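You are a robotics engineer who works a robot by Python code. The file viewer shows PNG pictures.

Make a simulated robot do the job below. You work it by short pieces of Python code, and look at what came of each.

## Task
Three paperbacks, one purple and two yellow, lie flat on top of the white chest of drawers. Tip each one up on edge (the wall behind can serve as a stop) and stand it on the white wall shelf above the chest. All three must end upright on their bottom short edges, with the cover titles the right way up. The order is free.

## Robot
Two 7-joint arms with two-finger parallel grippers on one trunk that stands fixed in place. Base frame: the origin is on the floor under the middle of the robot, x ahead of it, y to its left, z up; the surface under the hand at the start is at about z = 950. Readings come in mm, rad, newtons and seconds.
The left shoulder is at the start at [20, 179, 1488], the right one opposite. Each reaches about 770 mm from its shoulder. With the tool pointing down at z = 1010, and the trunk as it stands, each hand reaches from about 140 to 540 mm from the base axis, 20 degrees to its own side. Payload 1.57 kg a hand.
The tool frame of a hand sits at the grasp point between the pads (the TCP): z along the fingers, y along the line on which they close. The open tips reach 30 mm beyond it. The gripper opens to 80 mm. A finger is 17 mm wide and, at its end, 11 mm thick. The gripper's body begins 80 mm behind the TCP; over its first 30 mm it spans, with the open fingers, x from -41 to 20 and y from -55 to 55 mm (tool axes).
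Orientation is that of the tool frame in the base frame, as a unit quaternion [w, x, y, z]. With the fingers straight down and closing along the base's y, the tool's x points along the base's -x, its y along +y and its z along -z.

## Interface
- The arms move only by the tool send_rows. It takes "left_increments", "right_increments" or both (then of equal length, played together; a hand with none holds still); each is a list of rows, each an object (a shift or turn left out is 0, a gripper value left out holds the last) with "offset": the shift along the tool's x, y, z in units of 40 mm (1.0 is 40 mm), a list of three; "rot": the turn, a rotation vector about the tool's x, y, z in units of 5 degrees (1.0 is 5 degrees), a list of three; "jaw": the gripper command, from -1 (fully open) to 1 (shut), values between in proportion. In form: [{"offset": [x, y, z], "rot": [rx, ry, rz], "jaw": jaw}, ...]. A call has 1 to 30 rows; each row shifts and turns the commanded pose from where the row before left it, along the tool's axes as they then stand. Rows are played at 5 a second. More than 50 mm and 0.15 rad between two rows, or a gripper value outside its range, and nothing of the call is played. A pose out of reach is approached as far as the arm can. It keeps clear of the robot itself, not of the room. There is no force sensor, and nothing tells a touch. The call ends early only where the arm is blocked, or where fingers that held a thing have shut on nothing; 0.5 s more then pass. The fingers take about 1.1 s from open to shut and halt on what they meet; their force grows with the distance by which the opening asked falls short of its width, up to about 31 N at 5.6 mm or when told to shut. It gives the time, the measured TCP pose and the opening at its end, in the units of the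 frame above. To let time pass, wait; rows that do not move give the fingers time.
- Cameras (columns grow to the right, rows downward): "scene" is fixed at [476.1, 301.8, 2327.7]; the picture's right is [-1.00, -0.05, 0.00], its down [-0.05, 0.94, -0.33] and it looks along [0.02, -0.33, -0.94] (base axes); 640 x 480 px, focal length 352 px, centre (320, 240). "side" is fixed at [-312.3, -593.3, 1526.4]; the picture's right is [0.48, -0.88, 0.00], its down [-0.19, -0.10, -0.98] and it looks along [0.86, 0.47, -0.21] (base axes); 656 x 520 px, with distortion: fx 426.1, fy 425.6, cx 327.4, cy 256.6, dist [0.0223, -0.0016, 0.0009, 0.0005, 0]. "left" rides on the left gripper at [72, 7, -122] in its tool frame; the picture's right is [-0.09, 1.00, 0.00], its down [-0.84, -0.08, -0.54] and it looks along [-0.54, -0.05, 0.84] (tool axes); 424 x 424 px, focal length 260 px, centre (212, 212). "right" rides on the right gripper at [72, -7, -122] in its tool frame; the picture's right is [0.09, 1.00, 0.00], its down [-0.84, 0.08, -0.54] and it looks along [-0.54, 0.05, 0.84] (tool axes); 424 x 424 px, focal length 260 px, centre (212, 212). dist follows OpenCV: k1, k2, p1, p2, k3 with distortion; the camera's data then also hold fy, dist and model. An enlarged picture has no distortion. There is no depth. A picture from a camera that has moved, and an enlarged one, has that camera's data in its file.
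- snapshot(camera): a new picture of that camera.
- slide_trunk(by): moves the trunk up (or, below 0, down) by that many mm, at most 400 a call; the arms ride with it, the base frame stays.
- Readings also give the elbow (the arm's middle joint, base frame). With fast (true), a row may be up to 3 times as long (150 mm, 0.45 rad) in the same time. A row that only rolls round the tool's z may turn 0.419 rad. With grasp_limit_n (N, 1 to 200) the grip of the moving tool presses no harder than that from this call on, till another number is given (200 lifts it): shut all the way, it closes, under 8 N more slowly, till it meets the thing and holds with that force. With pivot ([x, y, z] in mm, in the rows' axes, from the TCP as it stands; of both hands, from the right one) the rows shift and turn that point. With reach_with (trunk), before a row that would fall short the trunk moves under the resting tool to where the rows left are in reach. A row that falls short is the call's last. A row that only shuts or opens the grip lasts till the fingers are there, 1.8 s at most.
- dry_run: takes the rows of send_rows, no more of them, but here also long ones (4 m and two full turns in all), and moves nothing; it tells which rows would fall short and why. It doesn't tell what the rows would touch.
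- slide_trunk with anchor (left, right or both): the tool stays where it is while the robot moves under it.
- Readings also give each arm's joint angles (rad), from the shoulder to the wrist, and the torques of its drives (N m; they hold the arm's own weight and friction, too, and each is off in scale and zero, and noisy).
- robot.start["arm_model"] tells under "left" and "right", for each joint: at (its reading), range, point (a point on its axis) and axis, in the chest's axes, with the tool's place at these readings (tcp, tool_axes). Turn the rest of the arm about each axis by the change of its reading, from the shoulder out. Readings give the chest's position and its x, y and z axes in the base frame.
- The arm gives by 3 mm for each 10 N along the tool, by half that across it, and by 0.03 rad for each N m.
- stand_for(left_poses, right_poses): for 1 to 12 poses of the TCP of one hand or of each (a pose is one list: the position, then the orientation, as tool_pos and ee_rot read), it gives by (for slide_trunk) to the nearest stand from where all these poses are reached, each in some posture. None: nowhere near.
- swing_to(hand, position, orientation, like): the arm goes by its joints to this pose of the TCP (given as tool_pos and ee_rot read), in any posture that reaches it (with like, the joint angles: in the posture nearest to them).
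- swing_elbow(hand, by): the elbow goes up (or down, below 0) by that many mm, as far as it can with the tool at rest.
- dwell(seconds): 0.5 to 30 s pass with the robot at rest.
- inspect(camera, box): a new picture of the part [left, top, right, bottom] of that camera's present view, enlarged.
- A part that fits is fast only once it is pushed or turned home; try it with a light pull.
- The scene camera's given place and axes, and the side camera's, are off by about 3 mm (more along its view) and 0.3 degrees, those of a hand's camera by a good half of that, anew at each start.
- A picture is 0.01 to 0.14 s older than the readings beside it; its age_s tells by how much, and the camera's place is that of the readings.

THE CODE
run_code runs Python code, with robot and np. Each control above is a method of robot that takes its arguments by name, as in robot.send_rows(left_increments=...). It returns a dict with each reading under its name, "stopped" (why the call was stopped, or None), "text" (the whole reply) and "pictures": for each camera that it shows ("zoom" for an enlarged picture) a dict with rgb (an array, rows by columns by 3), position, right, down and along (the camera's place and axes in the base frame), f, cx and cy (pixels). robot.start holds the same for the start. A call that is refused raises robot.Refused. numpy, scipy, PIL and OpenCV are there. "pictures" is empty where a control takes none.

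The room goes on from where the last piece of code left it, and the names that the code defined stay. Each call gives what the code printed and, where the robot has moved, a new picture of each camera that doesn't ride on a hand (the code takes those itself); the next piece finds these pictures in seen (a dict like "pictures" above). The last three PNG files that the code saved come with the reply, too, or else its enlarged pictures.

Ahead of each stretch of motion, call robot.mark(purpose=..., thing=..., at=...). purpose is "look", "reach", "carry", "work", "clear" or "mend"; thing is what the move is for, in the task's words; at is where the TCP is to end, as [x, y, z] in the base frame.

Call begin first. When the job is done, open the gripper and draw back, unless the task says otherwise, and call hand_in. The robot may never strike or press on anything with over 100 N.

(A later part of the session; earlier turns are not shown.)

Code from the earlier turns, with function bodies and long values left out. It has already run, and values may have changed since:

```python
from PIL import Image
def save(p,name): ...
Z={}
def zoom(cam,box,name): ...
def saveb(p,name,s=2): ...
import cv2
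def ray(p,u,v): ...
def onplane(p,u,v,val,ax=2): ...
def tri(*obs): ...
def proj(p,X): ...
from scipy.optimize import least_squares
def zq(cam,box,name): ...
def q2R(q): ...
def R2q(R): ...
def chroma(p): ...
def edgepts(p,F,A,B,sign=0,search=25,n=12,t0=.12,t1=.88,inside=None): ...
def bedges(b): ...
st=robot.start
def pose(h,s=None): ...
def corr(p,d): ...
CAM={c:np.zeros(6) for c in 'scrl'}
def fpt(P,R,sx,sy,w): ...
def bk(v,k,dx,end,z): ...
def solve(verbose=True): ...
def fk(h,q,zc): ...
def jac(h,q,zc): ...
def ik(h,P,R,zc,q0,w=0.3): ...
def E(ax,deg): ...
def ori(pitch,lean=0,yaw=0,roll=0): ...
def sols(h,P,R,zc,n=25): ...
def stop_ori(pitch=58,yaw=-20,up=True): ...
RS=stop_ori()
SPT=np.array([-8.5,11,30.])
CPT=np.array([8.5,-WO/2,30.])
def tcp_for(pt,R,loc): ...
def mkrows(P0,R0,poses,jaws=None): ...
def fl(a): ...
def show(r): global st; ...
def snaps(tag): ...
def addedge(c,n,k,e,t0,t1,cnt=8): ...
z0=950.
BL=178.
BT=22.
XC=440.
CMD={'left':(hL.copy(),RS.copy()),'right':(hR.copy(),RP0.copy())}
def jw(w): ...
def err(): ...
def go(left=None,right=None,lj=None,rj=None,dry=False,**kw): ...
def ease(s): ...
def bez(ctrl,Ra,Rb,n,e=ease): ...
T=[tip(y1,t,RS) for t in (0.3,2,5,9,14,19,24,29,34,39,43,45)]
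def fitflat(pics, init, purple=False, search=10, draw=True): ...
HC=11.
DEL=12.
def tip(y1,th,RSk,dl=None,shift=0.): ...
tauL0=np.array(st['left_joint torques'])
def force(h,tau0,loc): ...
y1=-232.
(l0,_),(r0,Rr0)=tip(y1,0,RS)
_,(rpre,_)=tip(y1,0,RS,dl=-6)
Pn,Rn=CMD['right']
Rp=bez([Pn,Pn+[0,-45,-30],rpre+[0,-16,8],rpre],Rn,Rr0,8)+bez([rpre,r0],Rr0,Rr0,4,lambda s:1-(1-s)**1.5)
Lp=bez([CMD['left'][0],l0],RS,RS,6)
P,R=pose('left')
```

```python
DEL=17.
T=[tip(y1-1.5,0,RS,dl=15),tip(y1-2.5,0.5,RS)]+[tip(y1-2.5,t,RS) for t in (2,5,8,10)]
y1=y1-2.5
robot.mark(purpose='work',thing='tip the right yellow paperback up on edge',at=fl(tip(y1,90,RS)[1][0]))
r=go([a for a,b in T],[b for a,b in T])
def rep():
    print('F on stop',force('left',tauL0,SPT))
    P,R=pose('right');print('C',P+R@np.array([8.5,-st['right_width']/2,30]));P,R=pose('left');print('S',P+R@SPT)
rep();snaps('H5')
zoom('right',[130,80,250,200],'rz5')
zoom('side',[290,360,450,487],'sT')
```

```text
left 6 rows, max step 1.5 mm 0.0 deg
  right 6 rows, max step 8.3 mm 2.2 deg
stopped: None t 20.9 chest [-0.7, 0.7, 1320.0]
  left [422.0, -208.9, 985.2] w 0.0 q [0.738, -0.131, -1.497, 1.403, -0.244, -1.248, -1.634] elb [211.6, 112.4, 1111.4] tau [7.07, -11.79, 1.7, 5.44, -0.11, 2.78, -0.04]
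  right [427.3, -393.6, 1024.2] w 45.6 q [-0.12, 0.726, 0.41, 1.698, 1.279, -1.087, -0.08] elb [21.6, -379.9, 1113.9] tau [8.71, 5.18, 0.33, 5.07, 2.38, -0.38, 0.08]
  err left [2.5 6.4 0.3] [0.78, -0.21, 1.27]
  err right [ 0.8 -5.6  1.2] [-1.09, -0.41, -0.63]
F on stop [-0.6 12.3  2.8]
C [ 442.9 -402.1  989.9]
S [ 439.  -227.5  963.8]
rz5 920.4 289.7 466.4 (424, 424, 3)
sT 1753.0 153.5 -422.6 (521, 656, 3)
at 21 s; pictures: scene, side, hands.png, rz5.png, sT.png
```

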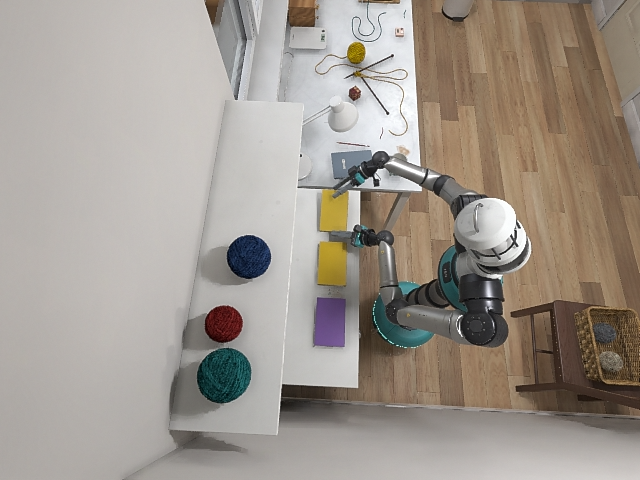

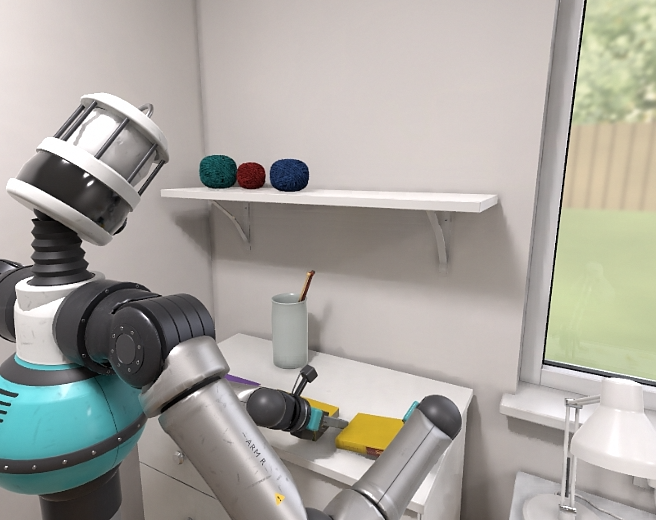

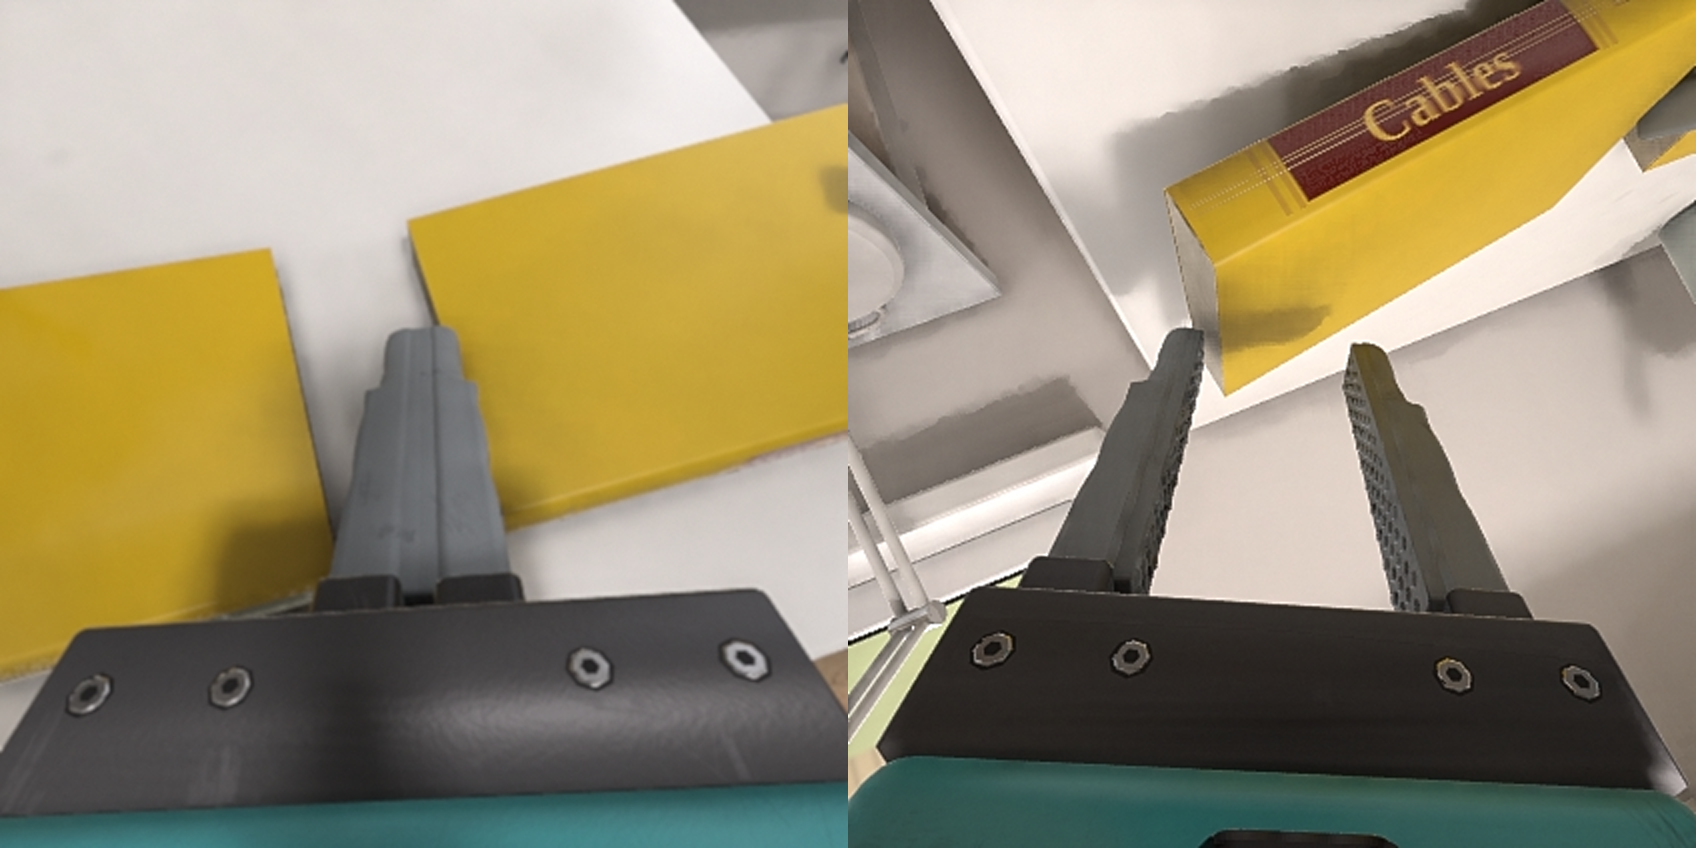

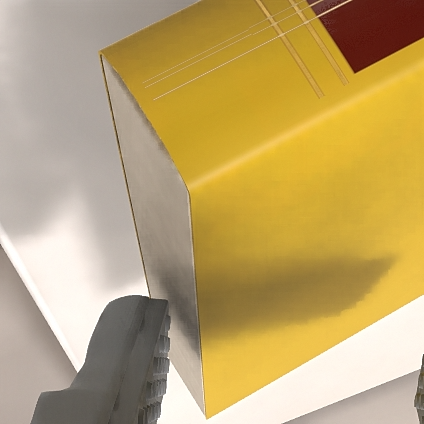

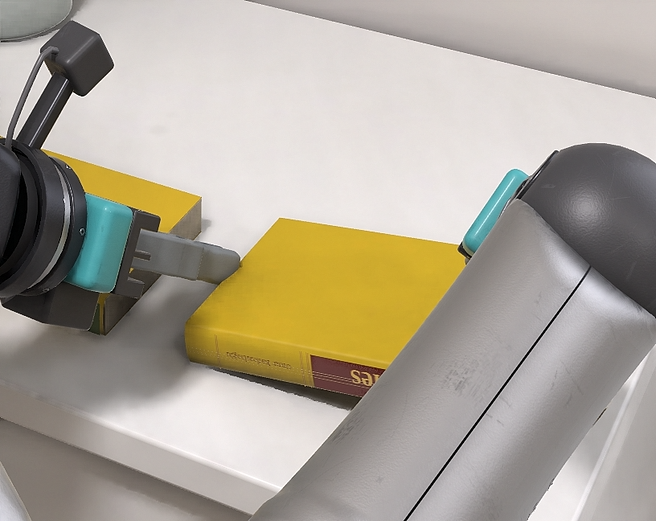

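```python
def tip2(ye,th,RSk,f=1.,shift=0.,gapR=0.,gapL=0.):
    a=np.radians(th);s,c=np.sin(a),np.cos(a)
    k=f*np.interp(th,[0,50,90],[1,1,.6])
    ys=ye+BT*max(0,s-np.sin(np.radians(55)))-shift*ease(min(1,max(0,(th-4)/41)))
    B=np.array([XC+1,ys-BT*s,z0]);u=np.array([0,-c,s]);n=np.array([0,s,c])
    Rr=ori(45+5*th/90,35*(1-th/90)**2)
    return (tcp_for([XC-4,ys-8.5*k*c+gapL,z0+max(7,BT*c-9)],RSk,SPT),RSk),(tcp_for(B+(BL-8.5*k+gapR)*u+HC*n,Rr,CPT),Rr)
ye=-226.
T=[tip2(ye,t,RS) for t in (12,16,21,27,33,39,45,51,57,62,67,70)]
r=go([a for a,b in T],[b for a,b in T])
rep();snaps('H6')
zoom('scene',[277,160,397,250],'cT')
zoom('side',[290,340,450,487],'sT')
```

```text
left 12 rows, max step 1.8 mm 0.0 deg
  right 12 rows, max step 17.4 mm 3.4 deg
stopped: None t 23.6 chest [-0.3, 0.4, 1320.0]
  left [417.7, -206.6, 978.2] w 0.0 q [0.728, -0.108, -1.506, 1.419, -0.25, -1.22, -1.625] elb [213.3, 119.4, 1110.1] tau [7.65, -5.02, 3.17, 3.33, -0.71, 0.26, -0.05]
  right [423.3, -271.7, 1141.4] w 43.8 q [0.141, 0.845, 0.031, 2.36, 0.646, -1.475, 0.569] elb [73.3, -396.3, 1136.2] tau [9.52, 5.07, 6.15, 1.43, -0.19, 0.38, -0.15]
  err left [-1.8 -0.2 -0. ] [0.0, -0.06, 0.05]
  err right [-0.7 -0.7 -0. ] [-0.05, 0.22, -0.37]
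F on stop [-1.   0.7  0.7]
C [ 440.1 -292.9 1114.6]
S [ 434.3 -225.8  957. ]
cT 1876.6 229.3 426.7 (480, 640, 3)
sT 1523.4 176.3 -297.5 (521, 656, 3)
at 24 s; pictures: scene, side, hands.png, cT.png, sT.png
```

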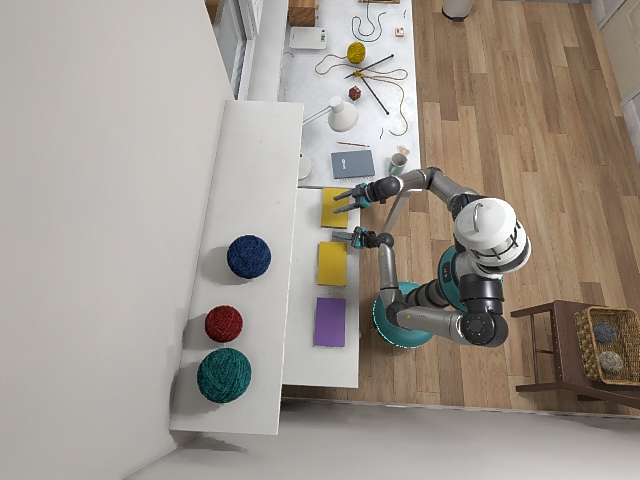

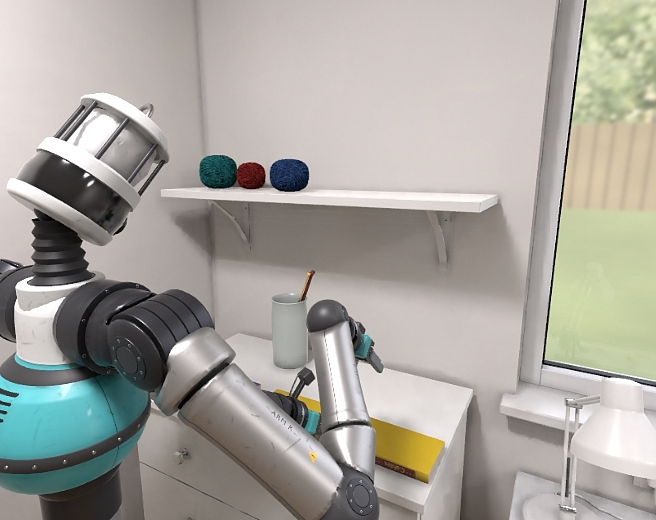

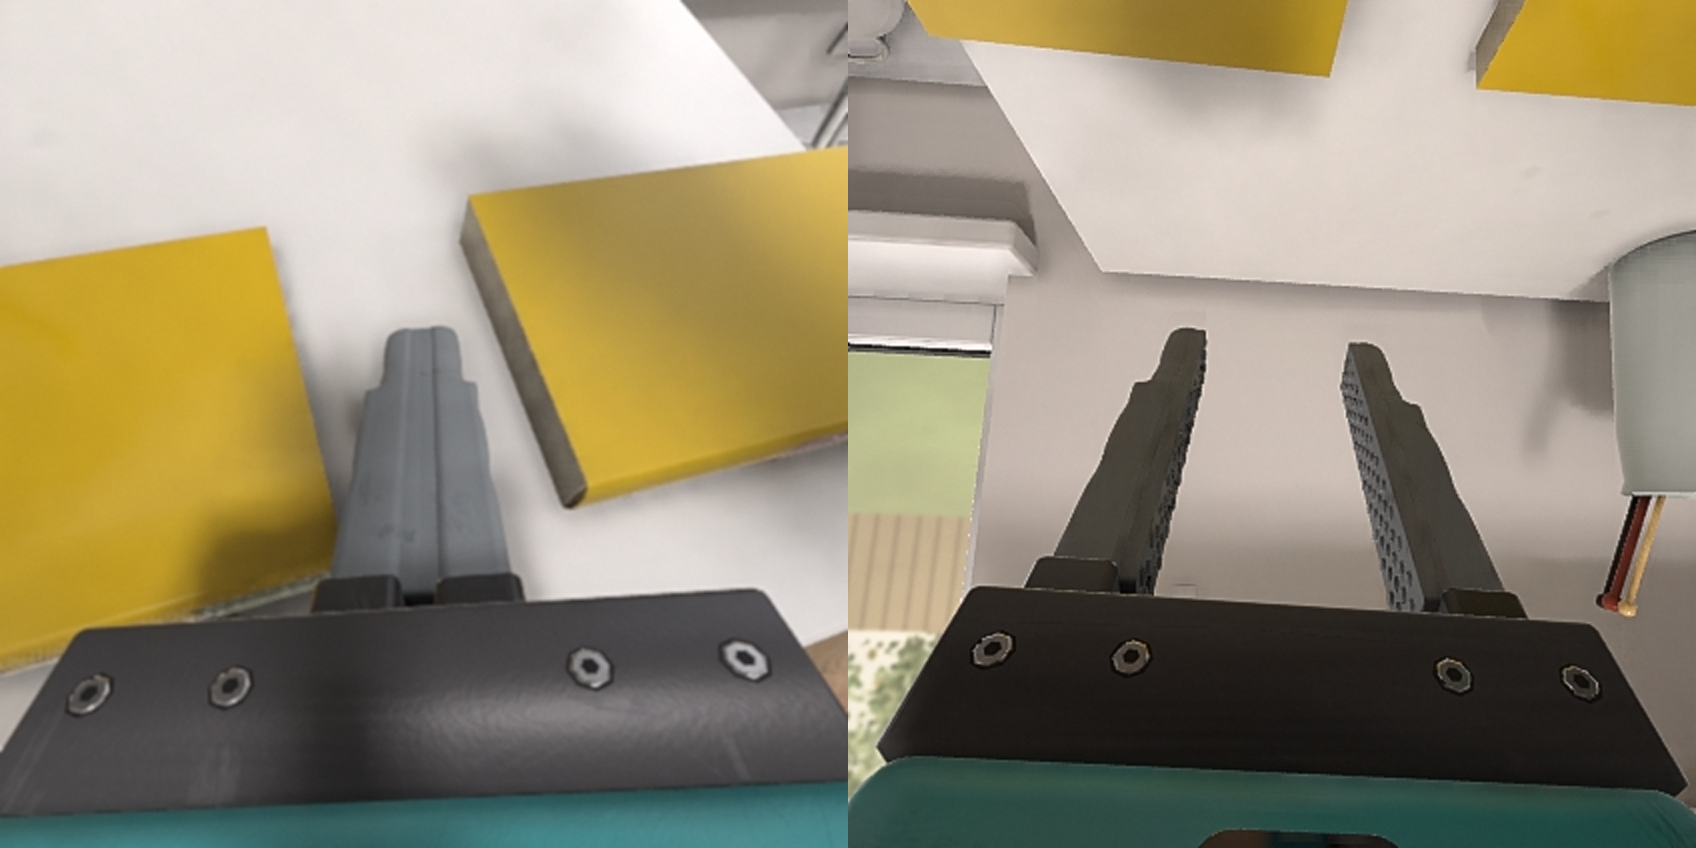

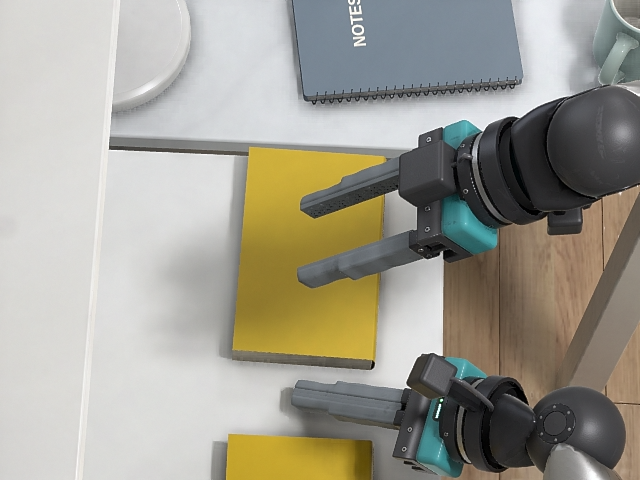

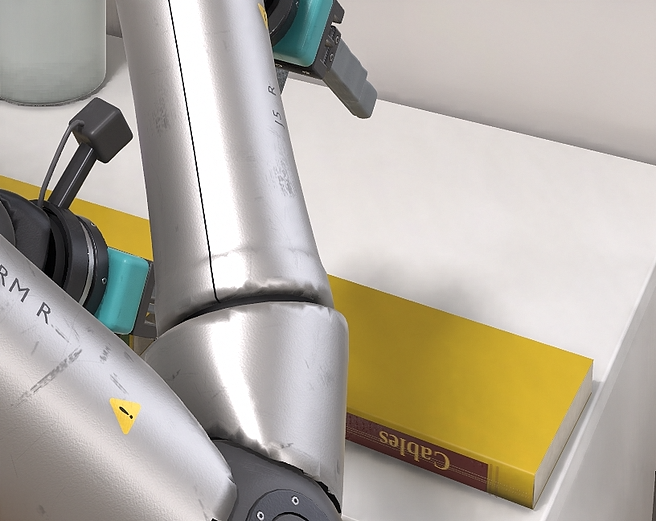

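```python
# book frame: origin at B edge middle; a: spine->fore, b: bottom->top, c: front->back cover
def bookR(v): return E('z',v[5])@E('x',-v[3])@E('y',v[4])@np.array([[1,0,0],[0,-1,0],[0,0,1.]])
def bp(v,a,b,c): return np.array(v[:3])+bookR(v)@np.array([a,b,c],float)
BE=dict(fore=((55,0,BT),(55,BL,BT)),top=((-52,BL,BT),(55,BL,BT)),bot=((-52,0,BT),(55,0,BT)),
        ffore=((55,0,0),(55,BL,0)),ftop=((-52,BL,0),(55,BL,0)),fbot=((-52,0,0),(55,0,0)),fspine=((-53,0,0.3),(-53,BL,0.3)),bspine=((-53,0,BT-.3),(-53,BL,BT-.3)))
def fit6(pics,init,sig=(20,20,20,10,10,10),purple=False,search=10):
    v=np.array(init,float)
    for it in range(3):
        ob=[];ims=[]
        for c,pic,es in pics:
            p=corr(pic,CAM[c]);F=chroma(p);im=np.asarray(p['rgb']).astype(np.uint8).copy()
            for e,t0,t1 in es:
                A,B=BE[e]
                pts=edgepts(p,F,bp(v,*A),bp(v,*B),sign=-1 if purple else 1,inside=bp(v,0,89,11 if 'spine' in e else A[2]),search=search,t0=t0,t1=t1,n=8)
                if len(pts): ob.append((p,e,pts))
                for a,b in pts: cv2.circle(im,(int(a),int(b)),1,(255,0,0),-1)
            ims.append(cv2.resize(im,(600,600)))
        def res(v):
            r=list((v-init)/np.array(sig))
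            for p,e,pts in ob:
                a,b=proj(p,np.array([bp(v,*BE[e][0]),bp(v,*BE[e][1])]));d=(b-a)/np.linalg.norm(b-a);r+=list((pts-a)@np.array([-d[1],d[0]]))
            return r
        s=least_squares(res,v,loss='cauchy');v=s.x
    Image.fromarray(np.hstack(ims)).save('e.png')
    print('B',v[:3],'theta,roll,yaw',v[3:].round(2).tolist(),'med res',np.median(np.abs(s.fun)).round(2));return v
def inbook(v,X): return np.linalg.solve(bookR(v),np.array(X)-v[:3])
vnow=fitflat([('l',Z['lH6'],[('fore',.2,.9),('bot',.1,.95)]),('c',Z['cT'],[('fore',.1,.9),('bot',.1,.9),('top',.1,.9)])],[495,-246,0],draw=False)
v5=fit6([('l',Z['lH5'],[('fore',.05,.85),('bot',.65,.95)]),('r',Z['rH5'],[('fore',.1,.9),('top',.1,.9),('fspine',.5,.95),('bot',.1,.9)])],[441,-229.5,950,9.5,0,0],sig=(1,20,20,10,10,10))
print('C in book',inbook(v5,[442.9,-402.1,989.9]),'S in book',inbook(v5,[439,-227.5,963.8]),'A',bp(v5,0,0,BT))
```

```text
fit x1,y1,yaw [494.64, -248.26, -1.67] bottom mid [ 439.7 -246.7  972. ] top mid [ 434.5 -424.6  972. ] med res 0.32
B [ 440.6 -228.   951.1] theta,roll,yaw [9.1, 0.27, 0.22] med res 0.46
C in book [  1.6 178.1  10.8] S in book [-1.6  1.5 12.6] A [ 440.7 -224.5  972.8]
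at 24 s; pictures: e.png
```

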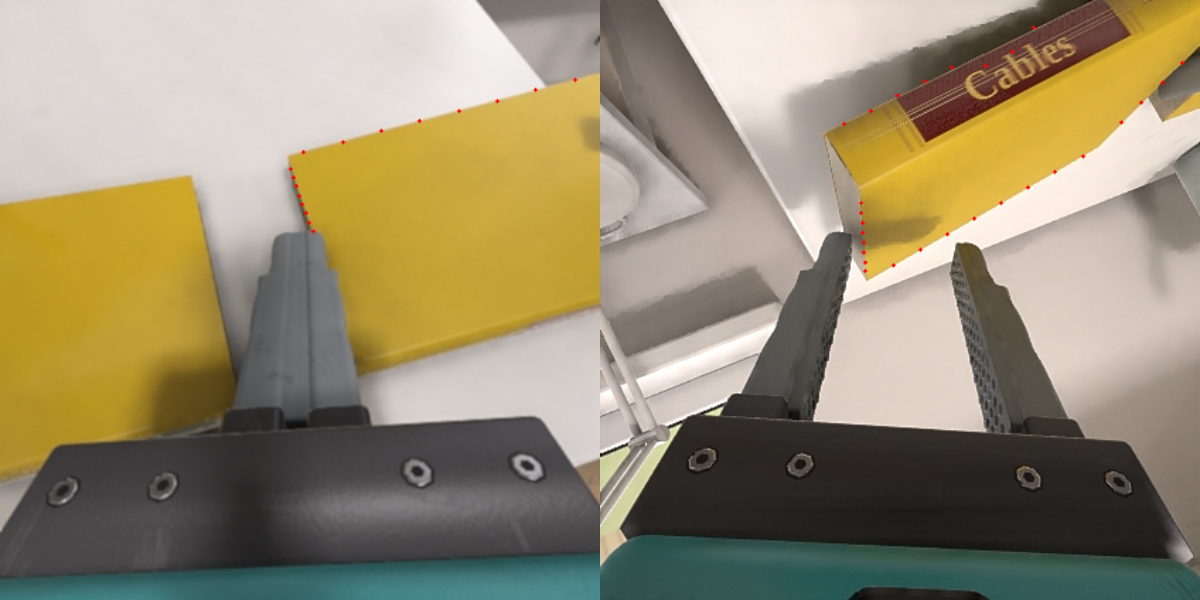

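```python
def tip3(ye,th,RSk,dl,dS,xc=XC+1,shift=0.):
    a=np.radians(th);s,c=np.sin(a),np.cos(a)
    ys=ye+BT*max(0,s-np.sin(np.radians(55)))-shift*ease(min(1,max(0,(th-4)/41)))
    B=np.array([xc,ys-BT*s,z0]);u=np.array([0,-c,s]);n=np.array([0,s,c])
    Rr=ori(45+5*th/90,35*(1-th/90)**2)
    return (tcp_for([XC-4,ys-dS,z0+max(7,BT*c-9)],RSk,SPT),RSk),(tcp_for(B+(BL-dl)*u+HC*n,Rr,CPT),Rr)
ye=-232.;HC=10.
_,(rpre,Rr0)=tip3(-246.7,0,RS,-6,0,xc=435.5)
(l0,_),(r0,_)=tip3(ye,0,RS,8.5,8.5,xc=437)
Pn,Rn=CMD['right']
Rp=bez([Pn,Pn+[0,-90,-20],rpre+[0,-18,12],rpre],Rn,Rr0,9)+bez([rpre,r0],Rr0,Rr0,6,lambda s:1-(1-s)**1.4)
Lp=bez([CMD['left'][0],l0],RS,RS,9)+[(l0,RS)]*6
T=[tip3(ye,t,RS,8.5+6*np.sin(np.radians(t)),8.5,xc=np.interp(t,[0,12],[437,441])) for t in (1,3,6,9,12,15,18,21,23.5,25)]
robot.mark(purpose='mend',thing='right yellow paperback',at=fl(T[-1][1][0]))
r=go(Lp+[a for a,b in T],Rp+[b for a,b in T])
rep();snaps('H7')
zoom('left',[170,110,280,220],'lz')
zoom('side',[290,360,450,487],'sT')
```

```text
left 25 rows, max step 2.7 mm 0.0 deg
  right 25 rows, max step 45.9 mm 5.6 deg
stopped: None t 29.1 chest [-0.8, 1.0, 1320.0]
  left [422.6, -213.7, 982.5] w 0.0 q [0.735, -0.148, -1.499, 1.374, -0.251, -1.239, -1.627] elb [210.1, 108.8, 1109.9] tau [6.59, -12.51, 1.4, 5.61, 0.15, 3.1, -0.08]
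  right [425.5, -380.0, 1064.4] w 45.9 q [-0.162, 0.805, 0.4, 1.913, 1.105, -1.098, 0.11] elb [12.6, -397.1, 1125.2] tau [5.01, 4.41, 0.38, 4.56, 2.39, -0.17, 0.06]
  err left [3.1 7.6 0.4] [0.66, -0.35, 1.23]
  err right [ 0.4 -4.1  2.4] [-1.14, -0.58, -0.64]
F on stop [-0.4 13.9  3.9]
C [ 441.5 -394.2 1032.1]
S [ 439.7 -232.3  961.2]
lz 1004.0 161.9 393.2 (424, 424, 3)
sT 1753.0 153.5 -422.6 (521, 656, 3)
at 29 s; pictures: scene, side, hands.png, lz.png, sT.png
```

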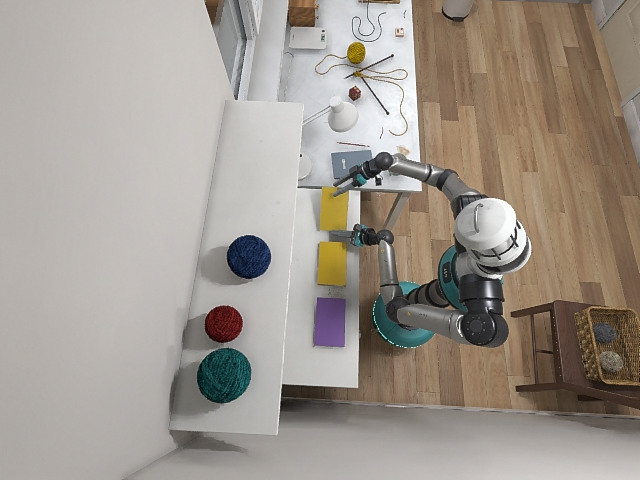

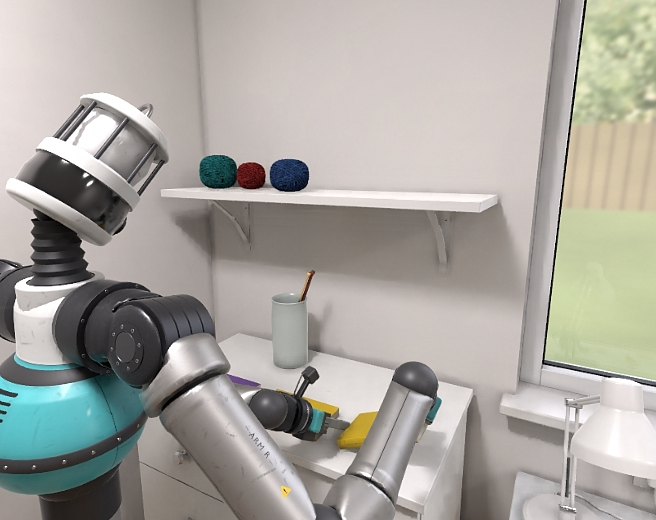

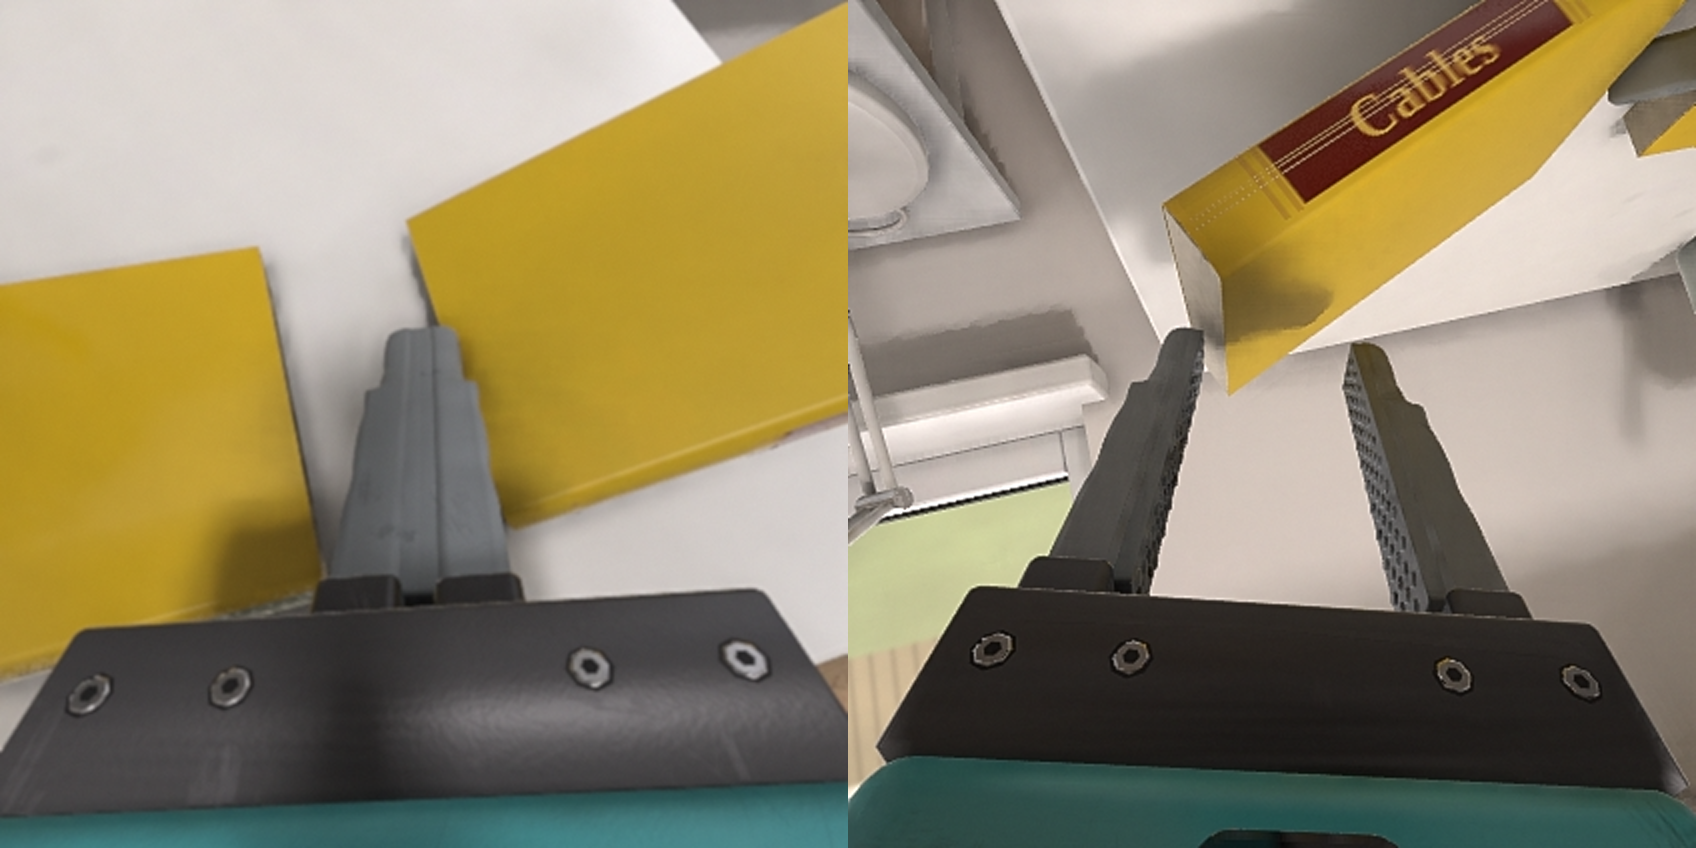

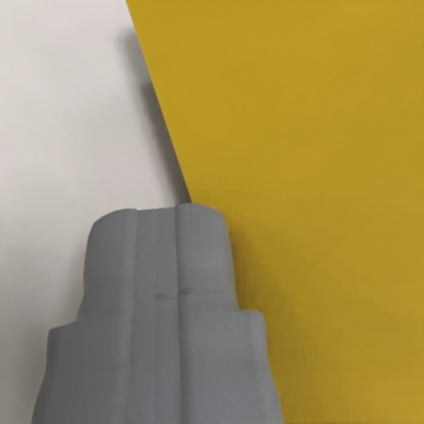

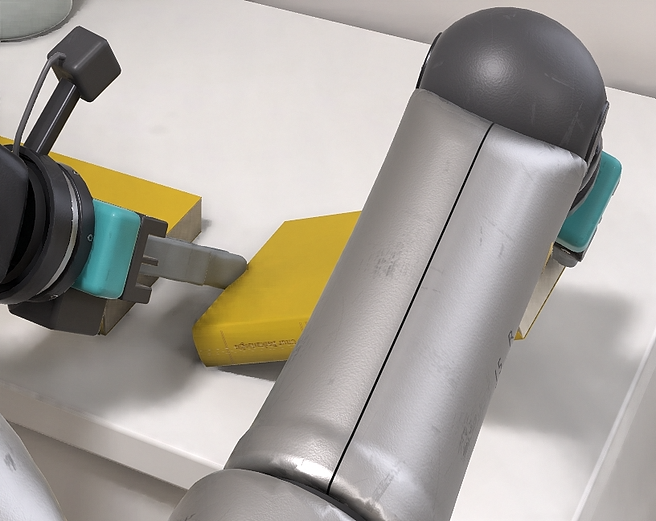

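```python
def CS():
    P,R=pose('right');C=P+R@np.array([8.5,-st['right_width']/2,30]);P,R=pose('left');return C,P+R@SPT
v7=fit6([('l',Z['lH7'],[('fore',.05,.8),('bot',.65,.95)]),('r',Z['rH7'],[('fore',.1,.9),('top',.1,.9),('fspine',.8,.97),('bot',.55,.95)])],[441,-238.5,950,24.3,0,0],sig=(1,20,20,10,10,10))
C,S=CS();print('C in book',inbook(v7,C),'S in book',inbook(v7,S),'A',bp(v7,0,0,BT))
zoom('right',[340,0,424,90],'rz')
```

```text
B [ 443.1 -237.4  949.6] theta,roll,yaw [24.31, 0.27, -0.37] med res 0.13
C in book [ -0.6 176.9  10.7] S in book [-3.6  0.2 12.6] A [ 443.3 -228.3  969.7]
rz 1227.2 -574.8 998.8 (424, 424, 3)
at 29 s; pictures: e.png, rz.png
```

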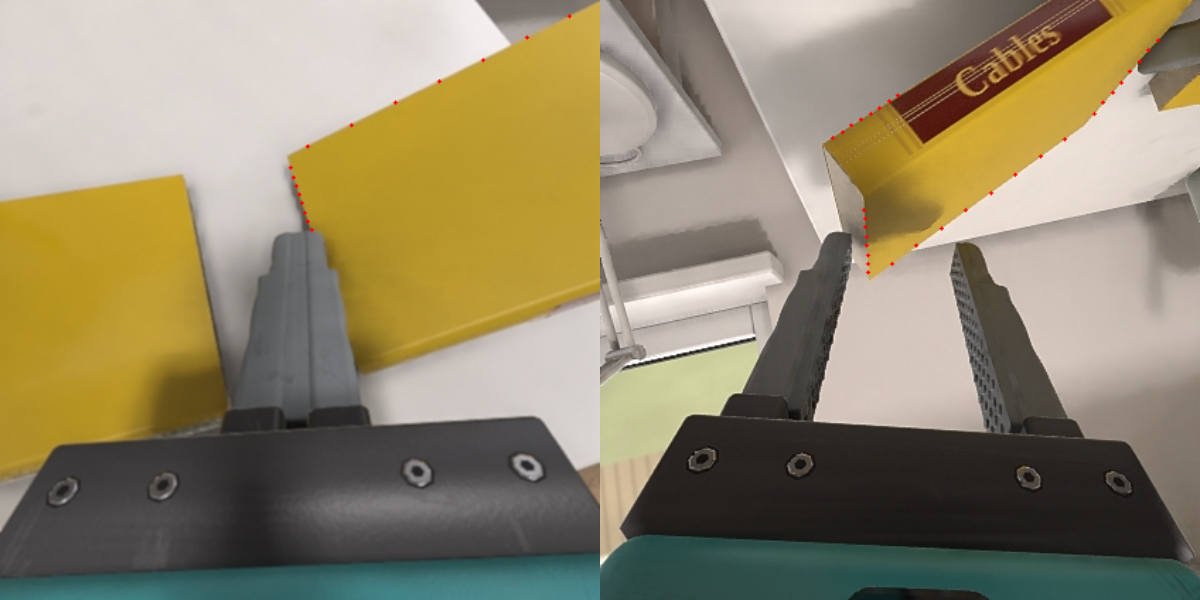

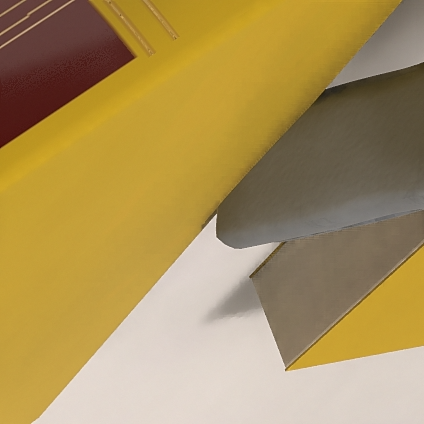

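```python
T=[tip3(ye,t,RS,8.5+6*np.sin(np.radians(t)),8.5,xc=441.5) for t in (26.5,29,32,35,38,41,44,46.5,48)]
robot.mark(purpose='work',thing='tip the right yellow paperback up on edge',at=fl(tip3(ye,90,RS,6,0)[1][0]))
r=go([a for a,b in T],[b for a,b in T])
rep();snaps('H8')
zoom('side',[290,340,450,487],'sT')
try:
    v8=fit6([('l',Z['lH8'],[('fore',.05,.6),('bot',.65,.95)]),('r',Z['rH8'],[('fore',.1,.9),('top',.1,.9),('fspine',.8,.97)])],[443,-244,950,47,0,0],sig=(1,20,20,10,10,10))
    C,S=CS();print('C in book',inbook(v8,C),'S in book',inbook(v8,S),'A',bp(v8,0,0,BT))
except Exception as ex: print(ex)
```

```text
left 9 rows, max step 0.7 mm 0.0 deg
  right 9 rows, max step 8.3 mm 1.6 deg
stopped: None t 31.2 chest [-1.3, 1.0, 1321.6]
  left [421.6, -213.6, 979.3] w 0.0 q [0.73, -0.152, -1.504, 1.358, -0.262, -1.232, -1.618] elb [212.1, 108.4, 1113.1] tau [5.78, -13.37, 0.92, 6.11, 0.42, 3.43, -0.09]
  right [424.2, -337.8, 1114.2] w 45.9 q [-0.091, 0.862, 0.297, 2.175, 0.841, -1.234, 0.361] elb [31.4, -404.6, 1134.0] tau [2.57, 3.63, -2.11, 2.57, 2.52, -0.23, 0.1]
  err left [2.1 7.7 1.1] [0.82, -0.6, 1.61]
  err right [-0.8 -4.7  5.7] [-1.34, -1.01, -0.68]
F on stop [ 1.  15.1  4.5]
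C [ 440.9 -357.9 1085.7]
S [ 438.9 -232.   958. ]
sT 1523.4 176.3 -297.5 (521, 656, 3)
B [ 442.9 -241.6  950.3] theta,roll,yaw [45.66, 0.89, 0.11] med res 0.13
C in book [ -2.4 178.1  11.4] S in book [-4.2 -1.2 12.2] A [ 443.2 -225.9  965.7]
at 31 s; pictures: scene, side, hands.png, sT.png, e.png
```

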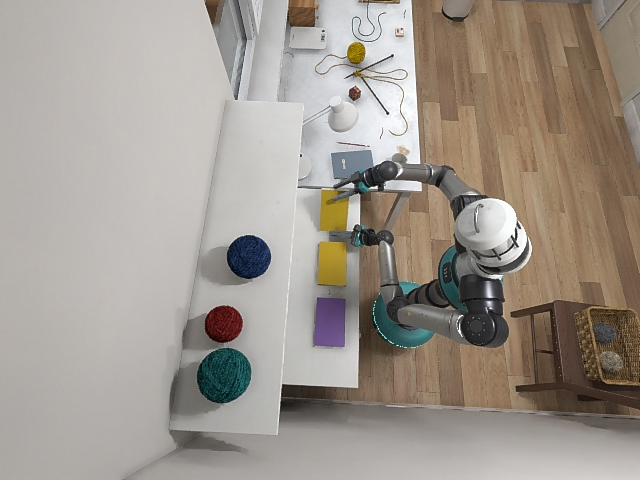

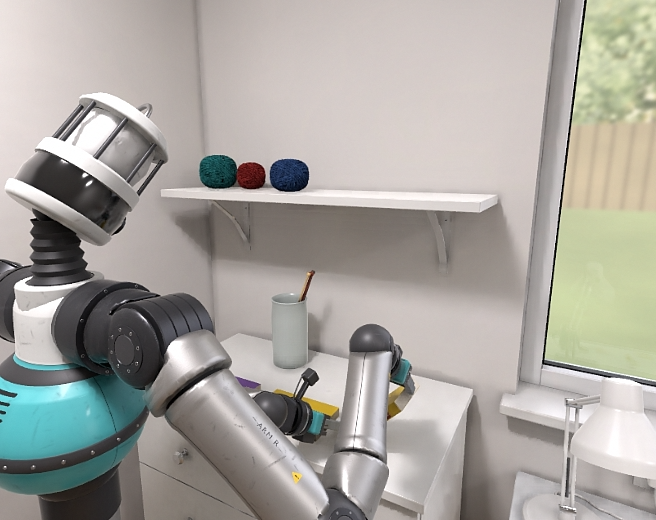

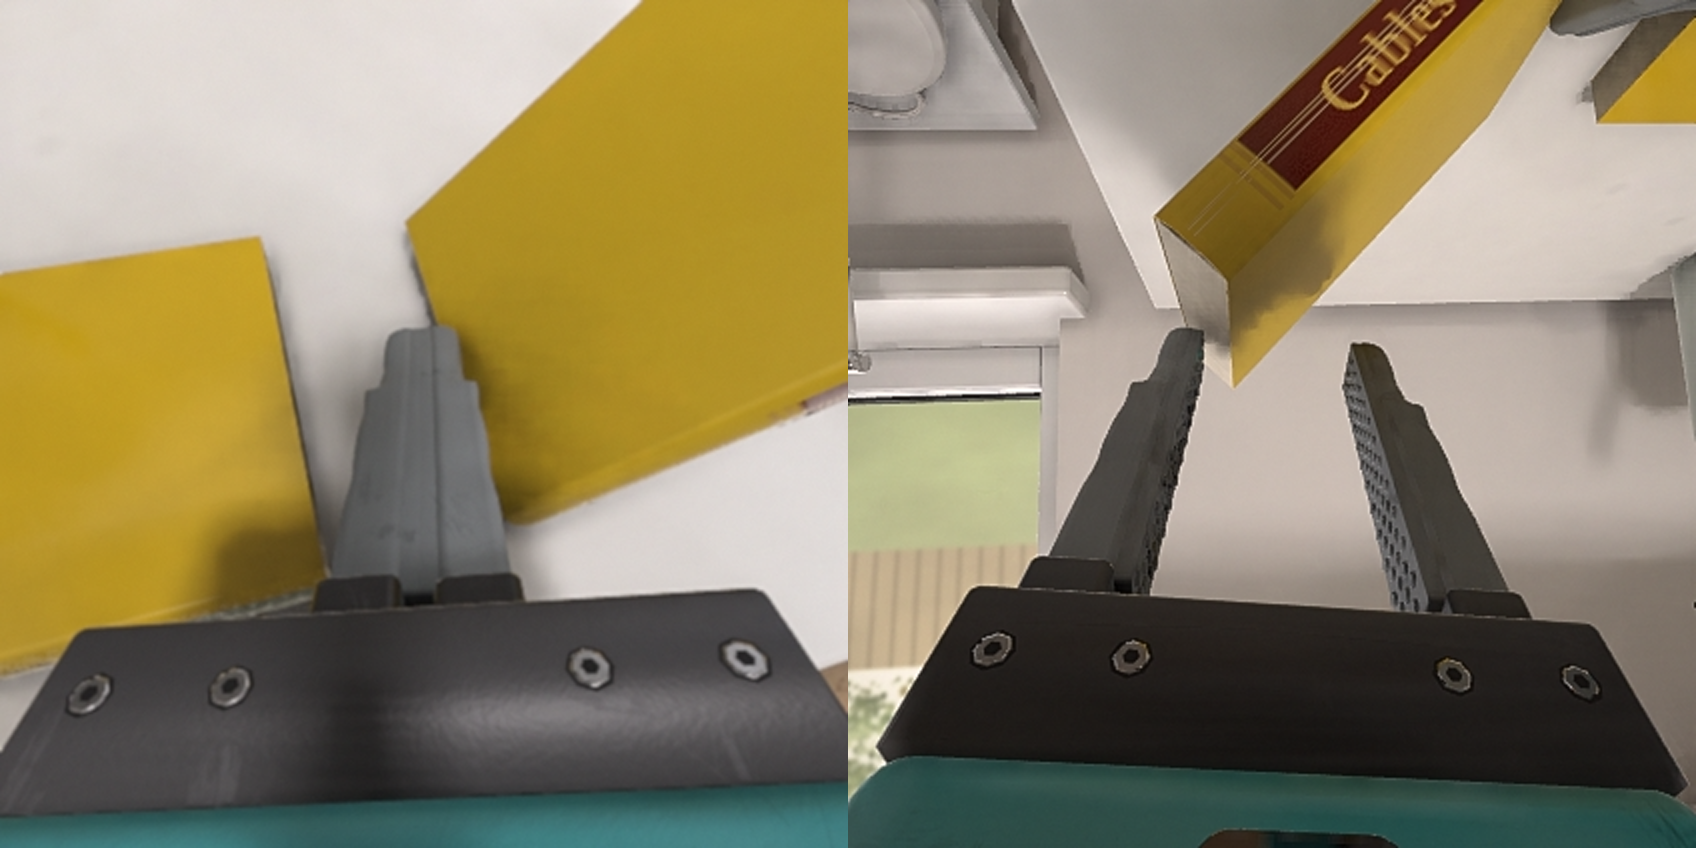

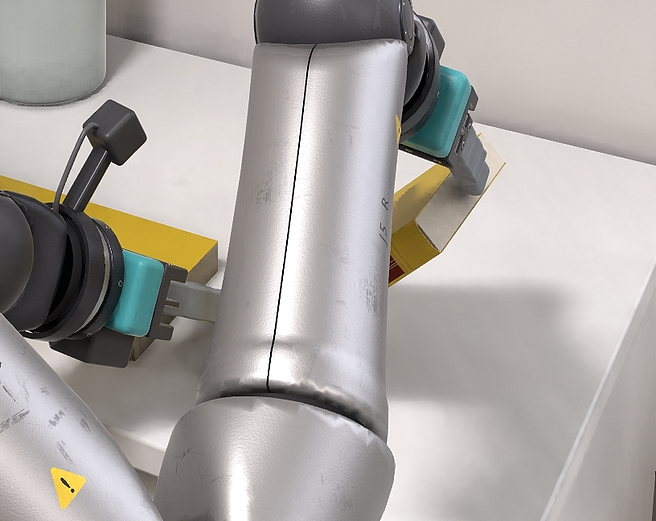

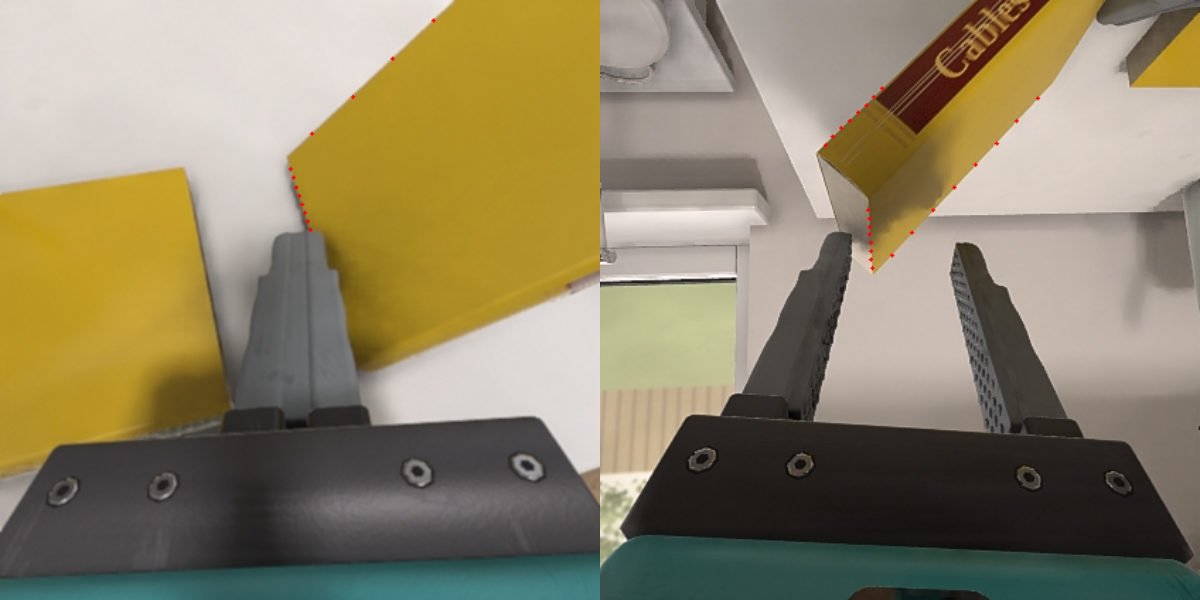

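```python
def tip4(yB,th,RSk,xc=442.,dl=None):
    a=np.radians(th);s,c=np.sin(a),np.cos(a)
    ys=yB+np.interp(th,[46,55,60,65,70,75,80,90],[1.2,6.5,10,13,16.5,19,21,24])
    if dl is None: dl=np.interp(th,[46,70,90],[8.5,8.5,5.5])
    B=np.array([xc,yB,z0]);u=np.array([0,-c,s]);n=np.array([0,s,c])
    Rr=ori(45+5*th/90,35*(1-th/90)**2)
    return (tcp_for([XC-4,ys,z0+np.interp(th,[75,90],[7,13])],RSk,SPT),RSk),(tcp_for(B+(BL-dl)*u+11.5*n,Rr,CPT),Rr)
print('cmd C in book',inbook(v8,CMD['right'][0]+CMD['right'][1]@CPT))
yB=-242.
T=[tip4(yB,t,RS) for t in (48,51,54,57,60,63.5,67,70.5,74,77.5,81,84,87,89,90)]
r=go([a for a,b in T],[b for a,b in T])
rep();snaps('H9')
zoom('side',[280,310,460,470],'sT')
zoom('scene',[277,170,397,260],'cT')
```

```text
cmd C in book [ -1.8 169.   11.7]
  left 15 rows, max step 2.3 mm 0.0 deg
  right 15 rows, max step 10.6 mm 1.1 deg
stopped: None t 34.7 chest [-0.5, 0.1, 1321.9]
  left [418.8, -198.8, 985.6] w 0.0 q [0.733, -0.077, -1.499, 1.471, -0.239, -1.241, -1.639] elb [216.9, 131.0, 1108.5] tau [8.42, -4.66, 3.38, 3.68, -0.63, 0.26, -0.1]
  right [424.6, -209.3, 1153.8] w 44.2 q [0.342, 0.74, -0.25, 2.438, 0.447, -1.635, 0.681] elb [120.9, -372.2, 1122.6] tau [6.7, 3.01, 1.76, -0.1, 0.46, -0.41, 0.06]
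  err left [-0.7 -0.   1.4] [0.04, -0.23, -0.04]
  err right [ 0.1 -0.8  5.5] [-0.25, -0.82, 0.26]
F on stop [-0.8  0.5  0.5]
C [ 442.6 -231.4 1128.4]
S [ 435.4 -218.   964.4]
sT 1397.1 189.0 -174.7 (521, 656, 3)
cT 1876.6 229.3 373.3 (480, 640, 3)
at 35 s; pictures: scene, side, hands.png, sT.png, cT.png
```

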